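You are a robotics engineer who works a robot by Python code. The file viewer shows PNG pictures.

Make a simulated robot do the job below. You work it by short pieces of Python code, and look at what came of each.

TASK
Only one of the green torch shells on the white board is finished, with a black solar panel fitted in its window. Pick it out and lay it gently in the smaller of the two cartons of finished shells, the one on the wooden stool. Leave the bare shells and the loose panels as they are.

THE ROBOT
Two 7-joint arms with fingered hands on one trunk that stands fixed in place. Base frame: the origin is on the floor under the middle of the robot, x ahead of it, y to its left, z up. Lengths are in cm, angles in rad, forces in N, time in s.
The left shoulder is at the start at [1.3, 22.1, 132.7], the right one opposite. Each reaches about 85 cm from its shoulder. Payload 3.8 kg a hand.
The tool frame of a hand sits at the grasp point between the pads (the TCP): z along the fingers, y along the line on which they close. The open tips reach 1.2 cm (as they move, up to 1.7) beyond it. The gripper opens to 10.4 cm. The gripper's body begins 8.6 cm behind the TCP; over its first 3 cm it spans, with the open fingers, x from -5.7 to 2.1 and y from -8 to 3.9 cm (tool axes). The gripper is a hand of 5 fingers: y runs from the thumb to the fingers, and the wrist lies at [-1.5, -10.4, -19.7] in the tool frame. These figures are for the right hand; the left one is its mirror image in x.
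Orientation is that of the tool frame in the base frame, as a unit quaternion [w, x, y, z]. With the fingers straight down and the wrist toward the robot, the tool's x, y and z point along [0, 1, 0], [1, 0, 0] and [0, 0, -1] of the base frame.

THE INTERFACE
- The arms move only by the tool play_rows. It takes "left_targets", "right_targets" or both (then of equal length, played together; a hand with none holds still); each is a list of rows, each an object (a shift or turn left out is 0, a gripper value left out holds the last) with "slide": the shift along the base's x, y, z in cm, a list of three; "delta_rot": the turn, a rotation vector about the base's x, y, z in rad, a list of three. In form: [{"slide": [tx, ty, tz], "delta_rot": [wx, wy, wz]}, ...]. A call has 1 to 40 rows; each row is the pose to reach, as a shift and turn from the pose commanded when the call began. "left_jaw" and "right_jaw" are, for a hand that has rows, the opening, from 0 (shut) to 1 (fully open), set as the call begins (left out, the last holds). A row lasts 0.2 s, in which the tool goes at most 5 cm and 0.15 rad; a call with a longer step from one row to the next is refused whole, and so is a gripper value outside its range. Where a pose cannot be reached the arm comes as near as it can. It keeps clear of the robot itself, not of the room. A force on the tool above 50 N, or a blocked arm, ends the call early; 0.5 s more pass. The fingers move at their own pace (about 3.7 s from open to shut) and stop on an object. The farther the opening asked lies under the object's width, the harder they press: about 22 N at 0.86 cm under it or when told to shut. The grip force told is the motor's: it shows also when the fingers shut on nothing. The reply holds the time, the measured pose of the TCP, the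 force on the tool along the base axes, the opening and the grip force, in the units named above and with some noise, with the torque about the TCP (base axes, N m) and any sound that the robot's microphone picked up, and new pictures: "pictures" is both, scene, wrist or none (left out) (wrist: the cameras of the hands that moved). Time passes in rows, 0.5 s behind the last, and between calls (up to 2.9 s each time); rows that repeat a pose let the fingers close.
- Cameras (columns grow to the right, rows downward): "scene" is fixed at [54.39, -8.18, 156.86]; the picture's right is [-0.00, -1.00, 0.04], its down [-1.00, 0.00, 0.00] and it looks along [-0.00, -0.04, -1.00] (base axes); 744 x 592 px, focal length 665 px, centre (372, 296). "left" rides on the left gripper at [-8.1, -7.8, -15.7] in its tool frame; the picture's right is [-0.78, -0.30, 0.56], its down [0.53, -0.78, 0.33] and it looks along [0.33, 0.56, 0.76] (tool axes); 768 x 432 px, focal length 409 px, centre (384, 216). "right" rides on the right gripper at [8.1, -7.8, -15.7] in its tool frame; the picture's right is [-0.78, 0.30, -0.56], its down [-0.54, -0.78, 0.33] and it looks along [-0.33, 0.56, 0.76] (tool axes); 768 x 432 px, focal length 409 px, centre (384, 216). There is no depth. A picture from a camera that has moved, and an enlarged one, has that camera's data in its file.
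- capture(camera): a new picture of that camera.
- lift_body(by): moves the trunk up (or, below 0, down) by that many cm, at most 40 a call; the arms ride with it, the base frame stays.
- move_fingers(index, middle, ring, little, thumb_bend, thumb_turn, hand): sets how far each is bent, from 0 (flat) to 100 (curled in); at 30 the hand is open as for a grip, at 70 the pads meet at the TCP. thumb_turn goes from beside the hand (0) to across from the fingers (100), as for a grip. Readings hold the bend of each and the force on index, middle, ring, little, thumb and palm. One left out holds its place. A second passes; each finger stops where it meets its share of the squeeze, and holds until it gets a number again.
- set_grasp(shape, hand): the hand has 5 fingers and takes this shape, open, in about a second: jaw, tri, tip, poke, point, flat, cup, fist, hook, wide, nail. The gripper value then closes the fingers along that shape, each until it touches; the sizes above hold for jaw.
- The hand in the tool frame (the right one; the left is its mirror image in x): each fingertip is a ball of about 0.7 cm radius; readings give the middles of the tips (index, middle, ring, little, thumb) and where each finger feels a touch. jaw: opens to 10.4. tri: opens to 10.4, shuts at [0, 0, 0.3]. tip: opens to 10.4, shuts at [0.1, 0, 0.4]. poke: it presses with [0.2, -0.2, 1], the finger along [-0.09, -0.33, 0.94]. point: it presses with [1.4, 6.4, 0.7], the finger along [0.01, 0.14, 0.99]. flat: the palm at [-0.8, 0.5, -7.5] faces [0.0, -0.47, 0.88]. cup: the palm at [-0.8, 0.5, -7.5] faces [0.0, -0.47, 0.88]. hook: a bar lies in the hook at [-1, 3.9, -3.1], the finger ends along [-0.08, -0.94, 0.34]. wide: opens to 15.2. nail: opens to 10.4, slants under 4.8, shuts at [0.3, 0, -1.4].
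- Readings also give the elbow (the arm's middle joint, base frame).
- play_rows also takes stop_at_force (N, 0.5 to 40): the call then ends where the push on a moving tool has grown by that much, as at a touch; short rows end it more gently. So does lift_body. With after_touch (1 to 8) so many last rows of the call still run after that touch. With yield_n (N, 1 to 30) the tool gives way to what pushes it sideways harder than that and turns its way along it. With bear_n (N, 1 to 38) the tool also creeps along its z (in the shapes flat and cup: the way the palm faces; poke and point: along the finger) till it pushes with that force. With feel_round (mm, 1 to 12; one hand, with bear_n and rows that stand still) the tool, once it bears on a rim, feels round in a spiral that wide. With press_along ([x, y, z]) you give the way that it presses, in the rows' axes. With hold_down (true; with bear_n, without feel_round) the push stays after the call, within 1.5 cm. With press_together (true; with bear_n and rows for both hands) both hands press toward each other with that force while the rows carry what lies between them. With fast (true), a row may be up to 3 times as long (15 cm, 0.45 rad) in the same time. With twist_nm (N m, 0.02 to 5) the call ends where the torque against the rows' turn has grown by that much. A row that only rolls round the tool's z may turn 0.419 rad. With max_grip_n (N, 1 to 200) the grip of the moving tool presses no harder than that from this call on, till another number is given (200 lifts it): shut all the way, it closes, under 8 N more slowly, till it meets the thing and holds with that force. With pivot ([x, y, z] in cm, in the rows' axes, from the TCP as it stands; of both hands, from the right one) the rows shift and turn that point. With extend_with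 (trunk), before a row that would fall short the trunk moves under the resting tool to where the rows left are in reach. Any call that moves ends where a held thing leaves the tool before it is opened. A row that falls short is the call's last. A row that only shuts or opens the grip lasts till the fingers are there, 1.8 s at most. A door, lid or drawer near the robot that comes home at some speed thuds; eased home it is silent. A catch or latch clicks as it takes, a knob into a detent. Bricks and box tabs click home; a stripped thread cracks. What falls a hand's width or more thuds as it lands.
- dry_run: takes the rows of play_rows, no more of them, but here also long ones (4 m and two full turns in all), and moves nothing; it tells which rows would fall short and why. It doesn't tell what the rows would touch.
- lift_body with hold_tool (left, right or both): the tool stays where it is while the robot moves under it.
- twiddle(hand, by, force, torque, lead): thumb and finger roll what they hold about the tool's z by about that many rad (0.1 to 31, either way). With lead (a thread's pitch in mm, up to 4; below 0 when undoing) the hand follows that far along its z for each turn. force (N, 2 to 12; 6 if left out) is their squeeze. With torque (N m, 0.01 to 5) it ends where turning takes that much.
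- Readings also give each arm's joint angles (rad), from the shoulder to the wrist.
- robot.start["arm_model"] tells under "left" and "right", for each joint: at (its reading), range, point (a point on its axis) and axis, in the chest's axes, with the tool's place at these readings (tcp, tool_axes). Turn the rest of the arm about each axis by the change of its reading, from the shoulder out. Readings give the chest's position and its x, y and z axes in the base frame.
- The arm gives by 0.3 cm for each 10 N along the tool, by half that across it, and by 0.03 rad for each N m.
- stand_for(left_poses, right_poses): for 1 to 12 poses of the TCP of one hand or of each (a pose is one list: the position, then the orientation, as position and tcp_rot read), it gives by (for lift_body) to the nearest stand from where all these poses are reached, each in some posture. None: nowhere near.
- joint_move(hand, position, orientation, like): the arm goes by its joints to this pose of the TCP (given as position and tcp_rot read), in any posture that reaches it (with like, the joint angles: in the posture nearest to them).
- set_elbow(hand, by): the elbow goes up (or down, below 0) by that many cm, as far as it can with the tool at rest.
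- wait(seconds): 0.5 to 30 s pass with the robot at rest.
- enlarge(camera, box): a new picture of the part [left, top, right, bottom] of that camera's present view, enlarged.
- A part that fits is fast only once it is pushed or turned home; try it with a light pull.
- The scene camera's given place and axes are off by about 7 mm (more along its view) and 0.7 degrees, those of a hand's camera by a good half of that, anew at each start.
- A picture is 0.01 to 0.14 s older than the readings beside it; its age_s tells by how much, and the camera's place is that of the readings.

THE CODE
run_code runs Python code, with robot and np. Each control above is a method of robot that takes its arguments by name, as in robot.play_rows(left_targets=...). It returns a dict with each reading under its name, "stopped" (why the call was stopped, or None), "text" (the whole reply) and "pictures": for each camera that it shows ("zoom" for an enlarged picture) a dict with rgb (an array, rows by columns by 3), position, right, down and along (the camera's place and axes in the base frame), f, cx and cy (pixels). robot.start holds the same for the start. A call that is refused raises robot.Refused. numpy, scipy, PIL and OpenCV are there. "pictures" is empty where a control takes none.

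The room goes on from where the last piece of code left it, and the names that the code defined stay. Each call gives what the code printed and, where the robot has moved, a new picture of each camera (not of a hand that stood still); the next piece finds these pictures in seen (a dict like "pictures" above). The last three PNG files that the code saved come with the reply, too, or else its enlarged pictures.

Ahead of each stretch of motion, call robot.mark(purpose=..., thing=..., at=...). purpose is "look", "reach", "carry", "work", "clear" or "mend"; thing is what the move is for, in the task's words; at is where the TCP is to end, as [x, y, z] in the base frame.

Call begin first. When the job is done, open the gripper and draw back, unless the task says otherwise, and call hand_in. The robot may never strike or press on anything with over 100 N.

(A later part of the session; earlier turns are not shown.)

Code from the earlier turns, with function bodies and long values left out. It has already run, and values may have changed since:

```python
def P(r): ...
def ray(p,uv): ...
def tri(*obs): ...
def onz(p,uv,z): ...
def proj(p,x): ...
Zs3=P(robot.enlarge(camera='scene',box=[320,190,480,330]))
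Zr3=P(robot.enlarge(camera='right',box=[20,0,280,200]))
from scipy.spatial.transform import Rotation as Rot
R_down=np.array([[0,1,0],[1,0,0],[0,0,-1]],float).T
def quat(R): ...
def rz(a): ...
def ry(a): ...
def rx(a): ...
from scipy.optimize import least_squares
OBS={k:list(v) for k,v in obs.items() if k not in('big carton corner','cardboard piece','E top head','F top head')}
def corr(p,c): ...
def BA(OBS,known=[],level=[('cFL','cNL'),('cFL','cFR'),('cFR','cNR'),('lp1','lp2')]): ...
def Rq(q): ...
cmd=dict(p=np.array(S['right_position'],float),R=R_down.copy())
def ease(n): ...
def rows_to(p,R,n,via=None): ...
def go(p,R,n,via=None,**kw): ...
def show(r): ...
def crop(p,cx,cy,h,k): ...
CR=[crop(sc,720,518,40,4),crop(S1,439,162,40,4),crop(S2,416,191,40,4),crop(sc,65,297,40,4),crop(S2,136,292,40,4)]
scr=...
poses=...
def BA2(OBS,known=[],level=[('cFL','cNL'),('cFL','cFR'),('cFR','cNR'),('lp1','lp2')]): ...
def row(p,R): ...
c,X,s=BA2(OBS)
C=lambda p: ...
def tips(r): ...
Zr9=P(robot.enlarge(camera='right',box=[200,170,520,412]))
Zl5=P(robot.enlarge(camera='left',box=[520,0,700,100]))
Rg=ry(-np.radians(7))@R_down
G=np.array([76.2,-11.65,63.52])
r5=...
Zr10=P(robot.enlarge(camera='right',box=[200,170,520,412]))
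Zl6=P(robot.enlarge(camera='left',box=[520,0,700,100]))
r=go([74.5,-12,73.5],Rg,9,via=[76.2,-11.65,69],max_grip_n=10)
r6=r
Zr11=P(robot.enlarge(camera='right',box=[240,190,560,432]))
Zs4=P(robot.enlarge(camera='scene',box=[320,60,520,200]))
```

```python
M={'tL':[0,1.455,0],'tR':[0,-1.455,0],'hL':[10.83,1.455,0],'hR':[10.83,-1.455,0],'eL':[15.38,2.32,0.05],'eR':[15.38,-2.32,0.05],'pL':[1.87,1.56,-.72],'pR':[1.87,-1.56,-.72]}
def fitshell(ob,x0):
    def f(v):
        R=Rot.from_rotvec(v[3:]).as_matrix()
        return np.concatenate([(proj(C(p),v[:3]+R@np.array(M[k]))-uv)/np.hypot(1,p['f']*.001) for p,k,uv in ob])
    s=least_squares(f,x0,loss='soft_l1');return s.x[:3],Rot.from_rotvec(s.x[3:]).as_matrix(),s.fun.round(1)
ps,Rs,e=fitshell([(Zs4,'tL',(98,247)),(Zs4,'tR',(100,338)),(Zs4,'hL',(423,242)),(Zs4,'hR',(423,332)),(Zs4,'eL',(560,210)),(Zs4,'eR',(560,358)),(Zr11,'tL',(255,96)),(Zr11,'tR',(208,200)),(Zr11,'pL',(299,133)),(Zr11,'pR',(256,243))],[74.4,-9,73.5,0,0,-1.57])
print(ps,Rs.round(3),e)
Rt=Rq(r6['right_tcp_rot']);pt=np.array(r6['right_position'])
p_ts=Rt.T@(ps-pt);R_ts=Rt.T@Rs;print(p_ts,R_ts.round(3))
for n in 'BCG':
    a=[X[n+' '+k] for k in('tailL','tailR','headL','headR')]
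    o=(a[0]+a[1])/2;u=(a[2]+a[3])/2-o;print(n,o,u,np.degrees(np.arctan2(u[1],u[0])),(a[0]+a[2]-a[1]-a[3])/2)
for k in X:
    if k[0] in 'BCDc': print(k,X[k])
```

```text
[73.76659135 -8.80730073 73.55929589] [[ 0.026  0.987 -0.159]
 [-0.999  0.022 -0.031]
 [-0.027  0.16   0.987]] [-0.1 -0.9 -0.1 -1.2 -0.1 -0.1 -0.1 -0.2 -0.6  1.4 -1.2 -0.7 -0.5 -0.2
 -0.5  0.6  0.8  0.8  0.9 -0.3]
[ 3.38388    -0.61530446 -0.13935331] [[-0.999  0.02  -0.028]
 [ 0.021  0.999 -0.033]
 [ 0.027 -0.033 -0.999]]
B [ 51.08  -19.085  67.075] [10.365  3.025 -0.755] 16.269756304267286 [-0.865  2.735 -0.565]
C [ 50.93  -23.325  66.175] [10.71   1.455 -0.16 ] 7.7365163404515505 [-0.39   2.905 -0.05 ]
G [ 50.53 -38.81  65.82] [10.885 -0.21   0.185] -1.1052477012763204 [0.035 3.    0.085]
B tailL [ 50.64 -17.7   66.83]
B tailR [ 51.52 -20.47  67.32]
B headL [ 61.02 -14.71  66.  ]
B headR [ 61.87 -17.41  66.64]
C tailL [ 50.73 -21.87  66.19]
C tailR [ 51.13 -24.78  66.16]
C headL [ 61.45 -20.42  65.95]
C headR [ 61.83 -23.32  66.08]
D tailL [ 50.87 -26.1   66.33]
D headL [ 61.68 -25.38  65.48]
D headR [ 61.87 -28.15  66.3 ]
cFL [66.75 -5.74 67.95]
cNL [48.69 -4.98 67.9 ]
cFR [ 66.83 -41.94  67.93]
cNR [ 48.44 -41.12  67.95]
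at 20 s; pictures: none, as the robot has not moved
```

```python
p_ts2=p_ts+np.array([0,0.45,0])
Rs_goal=rz(np.radians(9))@ry(np.radians(3))@rx(np.radians(13))
ps_goal=np.array([51.4,-23.65,68.2])
Rp=Rs_goal@R_ts.T; Pp=ps_goal-Rp@p_ts2; print(Pp,Rp.round(3))
above=Pp+[0,0,4.0]
rows=rows_to(above,Rp,20,via=[60,-19,76.5])
d=robot.dry_run(right_targets=rows);print(d['text'])
if d['text'].startswith('every row'):
    robot.mark(purpose='carry',thing='finished green torch shell',at=[float(a) for a in Pp])
    r=go(above,Rp,20,via=[60,-19,76.5]); show(r); r7=r
    Zr12=P(robot.enlarge(camera='right',box=[160,150,560,432]));Zr12['cam']='right'
    Zs5=P(robot.enlarge(camera='scene',box=[350,185,540,335]));Zs5['cam']='scene'
    Zl7=P(robot.enlarge(camera='left',box=[568,0,768,260]));Zl7['cam']='left'
```

```text
[ 54.72560147 -23.02149981  67.99323661] [[-0.991 -0.122 -0.054]
 [-0.131  0.974  0.186]
 [ 0.03   0.191 -0.981]]
every row is in reach
right fingertips at the last pose, as now bent (base frame): [[53.5, -20.6, 72.2], [55.3, -20.3, 72.1], [57.6, -24.3, 78.3], [58.9, -24.5, 78.7], [55.0, -25.6, 71.2]]
time: 24.1
left_position: [55.46, 8.94, 81.83]
right_position: [54.69, -23.02, 72.06]
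right_tcp_rot: [-0.021, -0.064, 0.993, 0.099]
right_wrist_force: [0.0, 0.5, 0.2]
right_wrist_torque: [0.0, 0.03, -0.01]
right_opening: 3.66
right_grasp_force: 10.7
right_shape: tri
right_bend: [56.0, 56.0, 100.0, 100.0, 55.0, 100.0]
right_finger forces: [4.5, 4.6, 0.0, 0.0, 9.1, 0.0]
right_fingertips: [[0.94, 2.5, 0.37], [-0.9, 2.58, 0.45], [-2.48, -0.44, -6.55], [-3.71, -0.53, -7.0], [0.06, -2.74, 0.3]]
right_touch: [[0.82, 1.96, 0.33], [-0.85, 2.08, 0.37], -, -, [0.1, -2.17, 0.32]]
right_joint angles: [0.972, 0.686, -0.377, 1.37, 1.655, -1.731, -1.349]
right_elbow: [26.48, -39.59, 83.11]
right joints allow a turn about the tool's z of: [4.014, -1.745]
trunk travel left (down, up): [-10.1, 35.5]
chest position: [6.26, -0.03, 101.53]
chest axes: [[0.9468, 0.0003, -0.3218], [0.0, 1.0, 0.0008], [0.3218, -0.0008, 0.9468]] 
stopped: None
at 24 s; pictures: scene, right, 121_zoom.png, 122_zoom.png, 123_zoom.png
```

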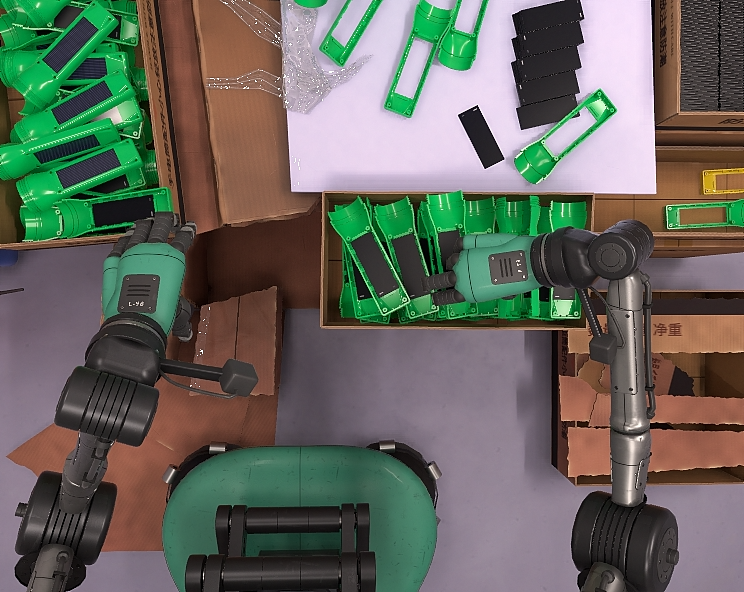

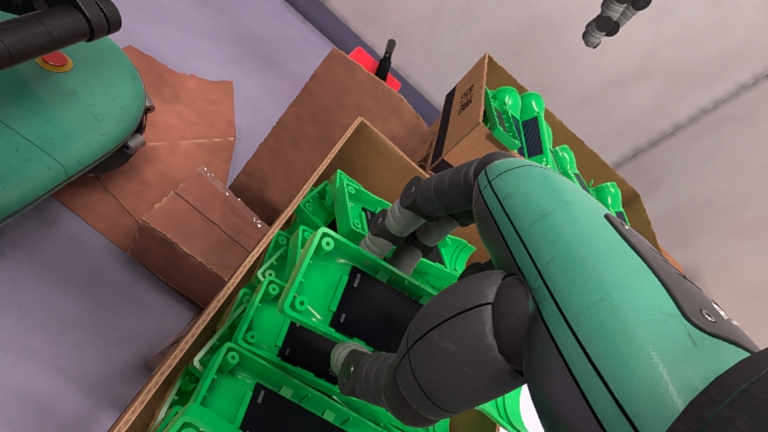

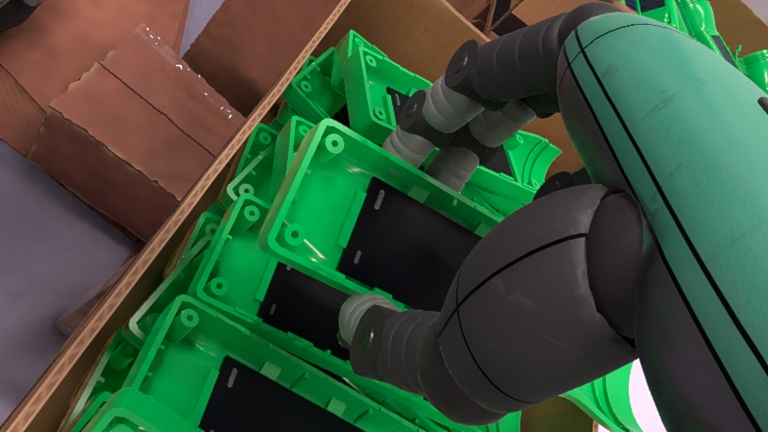

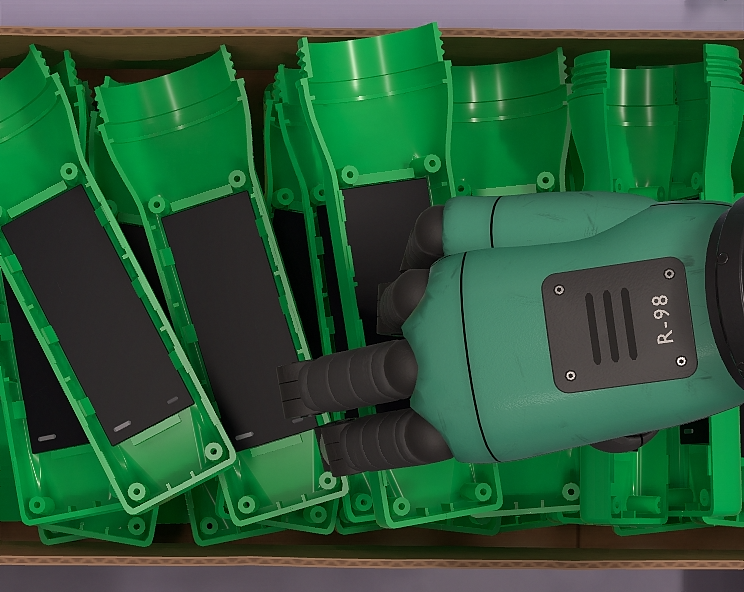

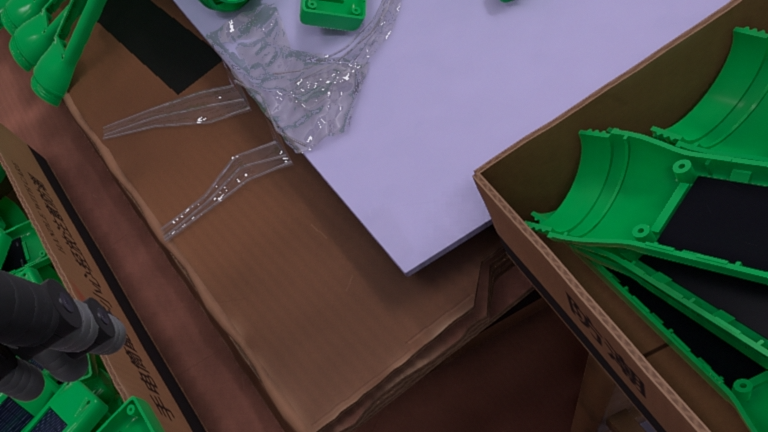

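```python
R7=seen['right'];R7['cam']='right'
for k,uv in {'C tailL':(252,213),'C tailR':(218,287),'D tailL':(189,318),'A tailL':(370,60),'A tailR':(380,114),'A2 tailL':(305,86)}.items():
    print(k,proj(C(Zr12),X[k]).round(),uv); OBS[k].append((Zr12,uv))
OBS['cNL'].append((R7,(360,117)))
CR.append(Zs5);scr.append([(570,375),(559,290),(681,361),(669,273)]);poses.append((r7['right_position'],r7['right_tcp_rot'],1))
c,X,s=BA2(OBS)
print(c.reshape(3,6).round(3),s.cost)
for k in X:
    if k[0] in 'BCDc': print(k,X[k])
ps,Rs,e=fitshell([(Zs5,'tL',(400,506)),(Zs5,'tR',(483,492)),(Zs5,'hL',(350,175)),(Zs5,'hR',(432,163)),(Zs5,'eL',(303,39)),(Zs5,'eR',(435,22)),(Zr12,'tL',(335,143)),(Zr12,'tR',(295,235)),(Zr12,'pL',(373,176)),(Zr12,'pR',(336,270))],[51.4,-23.6,72,0.2,0,0.15])
print(ps,Rs.round(3),e)
for k in M: print(k,(ps+Rs@np.array(M[k])).round(2))
Rt=Rq(r7['right_tcp_rot']);pt=np.array(r7['right_position'])
p_ts=Rt.T@(ps-pt);R_ts=Rt.T@Rs;print(p_ts,R_ts.round(3))
print('C head corners',tri((C(Zs3),(462,46)),(C(Zr3),(460,120))),tri((C(Zs3),(607,29)),(C(Zr3),(540,168))))
```

```text
C tailL [244. 195.] (252, 213)
C tailR [211. 266.] (218, 287)
D tailL [183. 294.] (189, 318)
A tailL [365.  43.] (370, 60)
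A tailR [373.  98.] (380, 114)
A2 tailL [354.  29.] (305, 86)
[[ 0.548 -0.37   0.854 -0.012 -0.005 -0.001]
 [-0.164 -0.179  0.029  0.005  0.004 -0.   ]
 [-0.053 -0.186  0.214  0.005  0.006 -0.005]] 91.88331053176545
B tailL [ 51.11 -17.71  66.69]
B tailR [ 51.98 -20.48  67.2 ]
B headL [ 61.5  -14.7   65.87]
B headR [ 62.35 -17.41  66.53]
C tailL [ 51.19 -21.87  66.19]
C tailR [ 51.58 -24.79  66.12]
C headL [ 61.93 -20.42  65.85]
C headR [ 62.31 -23.33  66.  ]
D tailL [ 51.32 -26.13  66.19]
D headL [ 62.16 -25.39  65.41]
D headR [ 62.35 -28.16  66.24]
cFL [67.24 -5.71 67.81]
cNL [49.24 -5.06 67.62]
cFR [ 67.33 -41.97  67.84]
cNR [ 48.91 -41.14  67.87]
[ 51.5122196  -23.60108776  71.90284466] [[ 0.988 -0.141  0.068]
 [ 0.153  0.961 -0.231]
 [-0.032  0.239  0.971]] [ 0.4 -0.  -0.1  0.2 -0.2  0.2 -0.2  0.8  0.2  0.2 -0.1  1.1 -0.3  1.
 -0.7 -1.   1.2  0.8  1.2 -0.1]
tL [ 51.31 -22.2   72.25]
tR [ 51.72 -25.    71.56]
hL [ 62.   -20.55  71.9 ]
hR [ 62.41 -23.35  71.2 ]
eL [ 66.38 -19.04  72.01]
eR [ 67.03 -23.49  70.9 ]
pL [ 53.09 -21.65  71.52]
pR [ 53.53 -24.65  70.77]
[ 3.22064053 -0.20570826  0.21402748] [[-1.     0.02  -0.009]
 [ 0.021  0.999 -0.04 ]
 [ 0.008 -0.04  -0.999]]
C head corners (array([ 66.35, -18.9 ,  65.72]), [0.06, 0.06]) (array([ 66.92, -23.58,  65.82]), [0.05, 0.05])
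at 24 s; pictures: none, as the robot has not moved
```

```python
OBS['A2 tailL'].pop()
dz=[-0.4,-0.9,-1.4,-1.9,-2.35,-2.7,-3.0,-3.25,-3.45,-3.62,-3.78,-3.93,-4.08,-4.23,-4.38,-4.53,-4.68]
rows=[dict(slide=[-0.6*min(1,-a/2),-0.1*min(1,-a/2),a]) for a in dz]
robot.mark(purpose='carry',thing='finished green torch shell',at=[54.1,-23.1,67.9])
r=robot.play_rows(right_targets=rows,stop_at_force=1.8); show(r); r8=r
cmd['p']=np.array(r['right_position'],float)
print(tips(r))
Zr13=P(robot.enlarge(camera='right',box=[160,150,560,432]));Zr13['cam']='right'
Zs6=P(robot.enlarge(camera='scene',box=[350,185,540,335]));Zs6['cam']='scene'
```

```text
time: 28.0
left_position: [55.45, 8.95, 81.83]
right_position: [54.13, -23.21, 67.8]
right_tcp_rot: [-0.021, -0.062, 0.993, 0.099]
right_wrist_force: [0.3, 0.2, 0.3]
right_wrist_torque: [-0.03, -0.02, 0.0]
right_opening: 3.72
right_grasp_force: 10.2
right_shape: tri
right_bend: [57.0, 56.0, 100.0, 100.0, 55.0, 100.0]
right_finger forces: [4.6, 4.3, 0.0, 0.1, 9.0, 0.0]
right_fingertips: [[0.8, 2.4, 0.4], [-0.91, 2.49, 0.33], [-2.48, -0.44, -6.55], [-3.71, -0.53, -7.0], [0.03, -2.82, 0.29]]
right_touch: [[0.99, 1.99, 0.38], [-0.98, 2.01, 0.45], -, -, [0.09, -2.19, 0.31]]
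right_joint angles: [0.908, 0.675, -0.387, 1.335, 1.625, -1.681, -1.428]
right_elbow: [25.07, -39.44, 82.19]
right joints allow a turn about the tool's z of: [2.793, -1.745]
trunk travel left (down, up): [-10.1, 35.5]
chest position: [6.25, -0.03, 101.53]
chest axes: [[0.9468, 0.0003, -0.3218], [0.0, 1.0, 0.0008], [0.3218, -0.0007, 0.9468]]
stopped in row 17 (right hand): the force on the tool changed by as much as was asked; the commanded pose now lies on the row's line, as far along as the tool got 
stopped: stopped in row 17 (right hand): the force on the tool changed by as much as was asked; the commanded pose now lies on the row's line, as far along as the tool got
[[ 53.03 -20.9   67.91]
 [ 54.72 -20.61  67.95]
 [ 56.99 -24.59  74.06]
 [ 58.25 -24.61  74.44]
 [ 54.42 -25.9   66.96]]
at 28 s; pictures: scene, right, 126_zoom.png, 127_zoom.png
```

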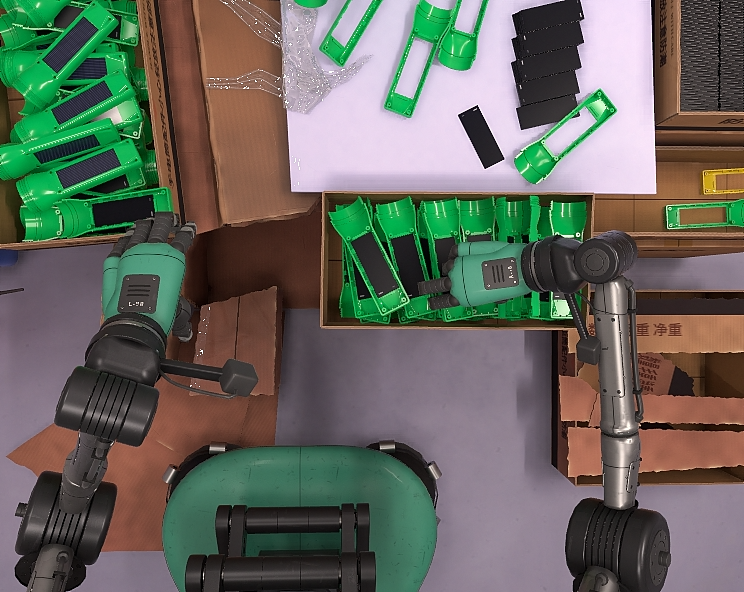

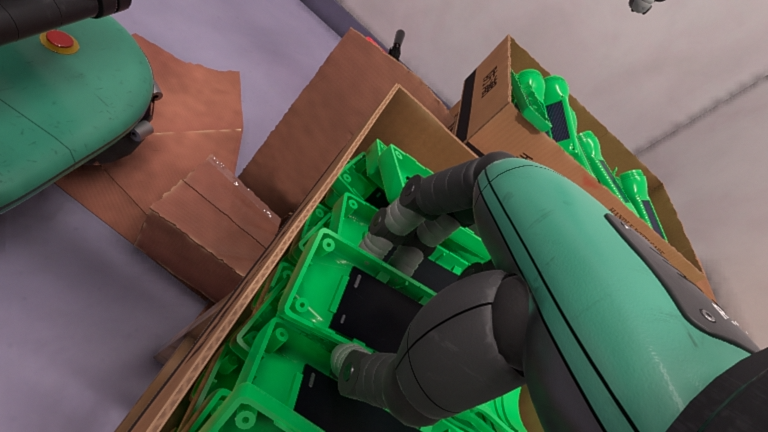

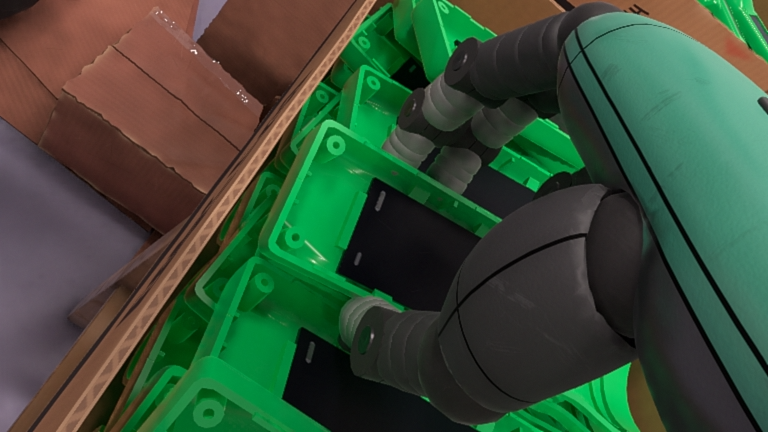

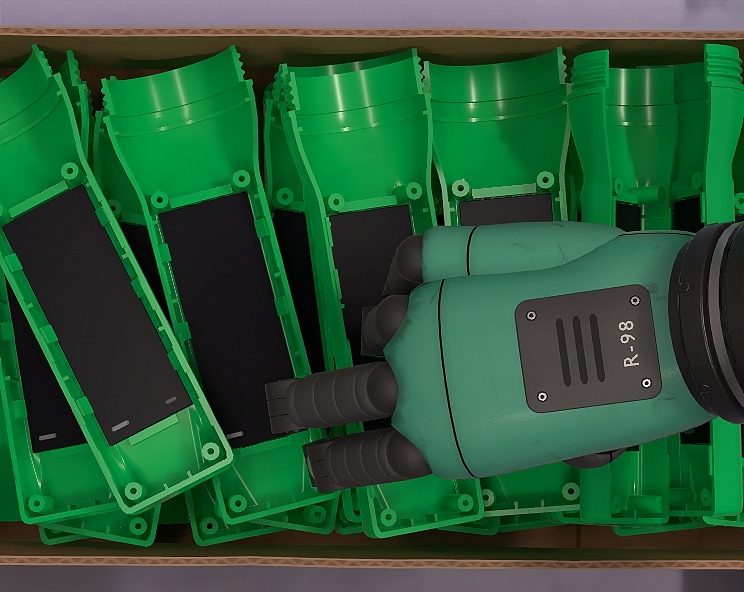

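```python
robot.mark(purpose='clear',thing='finished green torch shell',at=[54.1,-23.2,74])
rows=[dict(slide=[0,0,a]) for a in (0,0,0,0,0,0.2,0.6,1.3,2.3,3.5,4.9,6.2)]
r=robot.play_rows(right_targets=rows,right_jaw=0.5,pictures='wrist'); show(r)
cmd['p']=np.array(r['right_position'],float)
if not r['stopped'] and max(r['right_finger forces'])<0.5:
    Rb=rz(np.radians(65))@ry(-np.radians(10))@R_down
    robot.mark(purpose='clear',thing='carton on the wooden stool',at=[43,-31,85])
    r=go([43,-31,85],Rb,10,via=[53,-24,82]); show(r)
Zs7=P(robot.enlarge(camera='scene',box=[350,185,540,335]));Zs7['cam']='scene'
Zs8=P(robot.enlarge(camera='scene',box=[280,0,660,340]));Zs8['cam']='scene'
```

```text
time: 31.8
left_position: [55.45, 8.95, 81.83]
right_position: [54.1, -23.33, 73.96]
right_tcp_rot: [-0.021, -0.064, 0.993, 0.098]
right_wrist_force: [0.8, -0.7, -0.8]
right_wrist_torque: [0.03, -0.01, 0.01]
right_opening: 5.21
right_grasp_force: 0.1
right_shape: tri
right_bend: [50.0, 51.0, 95.0, 96.0, 51.0, 100.0]
right_finger forces: [0.0, 0.0, 0.0, 0.0, 0.0, 0.0]
right_fingertips: [[0.89, 3.19, 0.38], [-0.92, 3.27, 0.45], [-2.49, -0.67, -5.45], [-3.67, -0.79, -6.23], [0.04, -3.36, 0.33]]
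right_joint angles: [0.969, 0.703, -0.349, 1.422, 1.672, -1.754, -1.3]
right_elbow: [25.66, -40.43, 83.7]
right joints allow a turn about the tool's z of: [4.014, -1.745]
trunk travel left (down, up): [-10.1, 35.5]
chest position: [6.25, -0.03, 101.53]
chest axes: [[0.9468, 0.0003, -0.3217], [0.0, 1.0, 0.0008], [0.3217, -0.0007, 0.9468]] 
stopped: None
time: 34.8
left_position: [55.44, 8.93, 81.85]
right_position: [43.04, -30.82, 84.99]
right_tcp_rot: [0.019, 0.214, 0.973, 0.086]
right_wrist_force: [0.7, -0.1, -0.2]
right_wrist_torque: [0.01, 0.02, 0.03]
right_opening: 5.22
right_grasp_force: 0.0
right_shape: tri
right_bend: [50.0, 51.0, 95.0, 96.0, 51.0, 100.0]
right_finger forces: [0.0, 0.0, 0.0, 0.0, 0.0, 0.0]
right_fingertips: [[0.89, 3.19, 0.38], [-0.92, 3.27, 0.45], [-2.49, -0.67, -5.45], [-3.67, -0.79, -6.23], [0.04, -3.36, 0.33]]
right_joint angles: [0.25, 0.949, 0.525, 2.105, 1.787, -1.618, -0.714]
right_elbow: [11.25, -46.76, 84.81]
right joints allow a turn about the tool's z of: [1.047, -2.618]
trunk travel left (down, up): [-10.1, 35.5]
chest position: [6.24, -0.05, 101.53]
chest axes: [[0.9469, 0.0003, -0.3216], [0.0, 1.0, 0.001], [0.3216, -0.0009, 0.9469]] 
stopped: None
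at 35 s; pictures: scene, right, 131_zoom.png, 132_zoom.png
```

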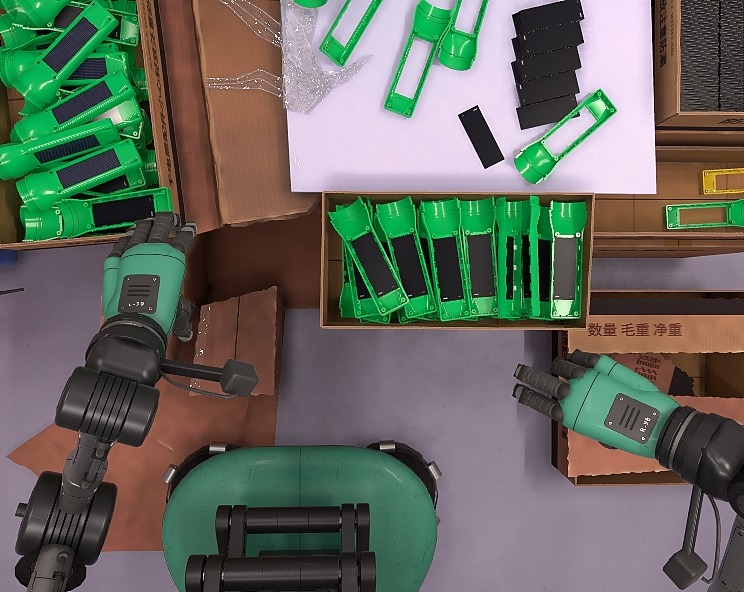

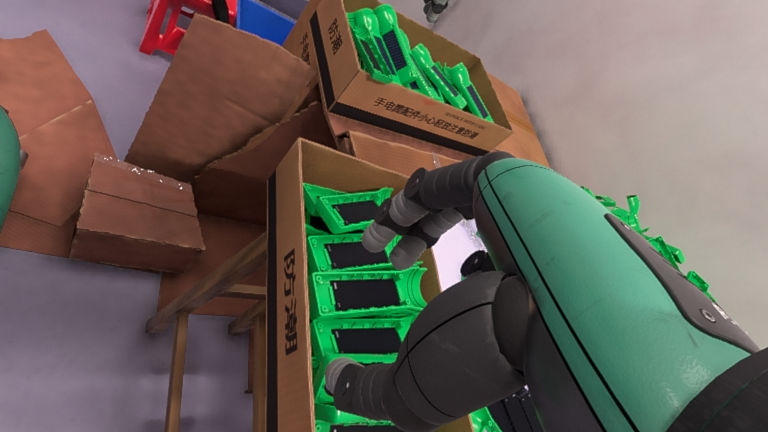

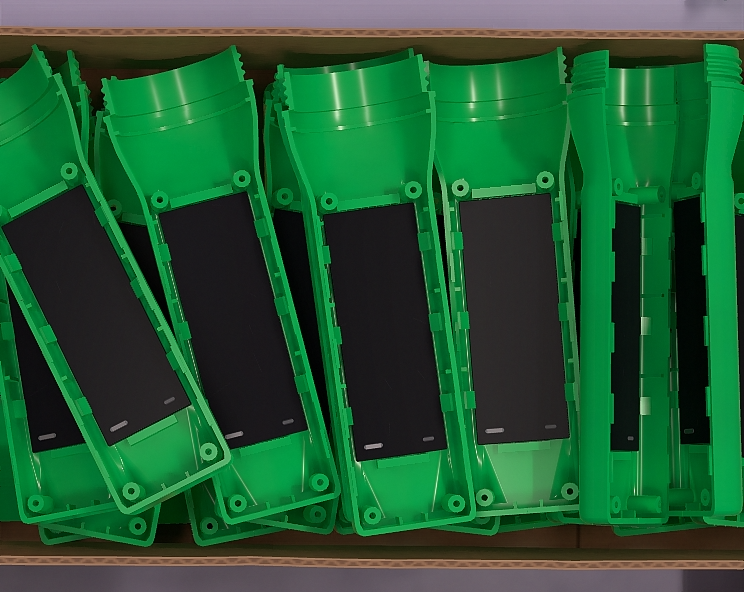

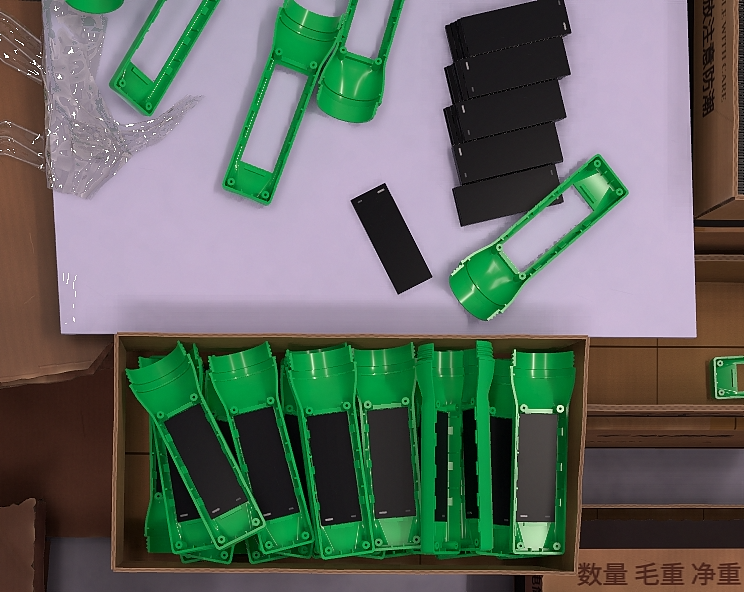

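```python
Zr14=P(robot.enlarge(camera='right',box=[270,210,460,340]));Zr14['cam']='right'
print({a:b for a,b in Zr14.items() if a!='rgb'})
```

```text
{'position': array([ 31.31, -36.81,  99.19]), 'right': array([ 0.7852, -0.1496,  0.6009]), 'down': array([ 0.19  , -0.8654, -0.4636]), 'along': array([ 0.5894,  0.4782, -0.6511]), 'f': 1359.8, 'cx': 447.1, 'cy': 19.9, 'age_s': 0.038, 'cam': 'right'}
at 35 s; pictures: 134_zoom.png
```

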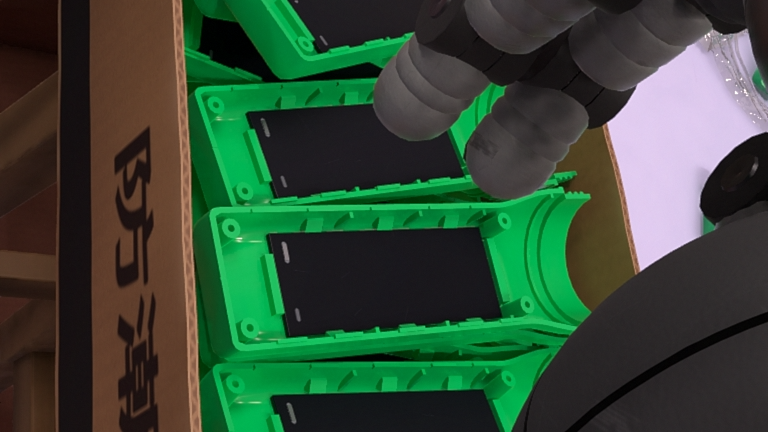

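```python
for n,a,b in (('new tL',(372,516),(231,229)),('new tR',(456,504),(249,328)),('new hL',(329,201),(504,221)),('new hR',(413,189),(527,305)),('B tL',(238,504),(215,105)),('B tR',(319,483),(244,191))):
    print(n,tri((C(Zs7),a),(C(Zr14),b)))
print(X['B tailL'],X['B tailR'],'rim',X['cFR'][2])
```

```text
new tL (array([ 50.78, -22.  ,  67.42]), [0.03, 0.03])
new tR (array([ 51.17, -24.89,  67.36]), [0.01, 0.01])
new hL (array([ 61.53, -20.5 ,  67.37]), [0.01, 0.01])
new hR (array([ 61.96, -23.39,  67.3 ]), [0.01, 0.01])
B tL (array([ 51.16, -17.5 ,  66.44]), [0.02, 0.02])
B tR (array([ 51.89, -20.3 ,  66.52]), [0.03, 0.03])
[ 51.11 -17.71  66.69] [ 51.98 -20.48  67.2 ] rim 67.84
at 35 s; pictures: none, as the robot has not moved
```

Request:
hand_in()

```text
Handed in.
```

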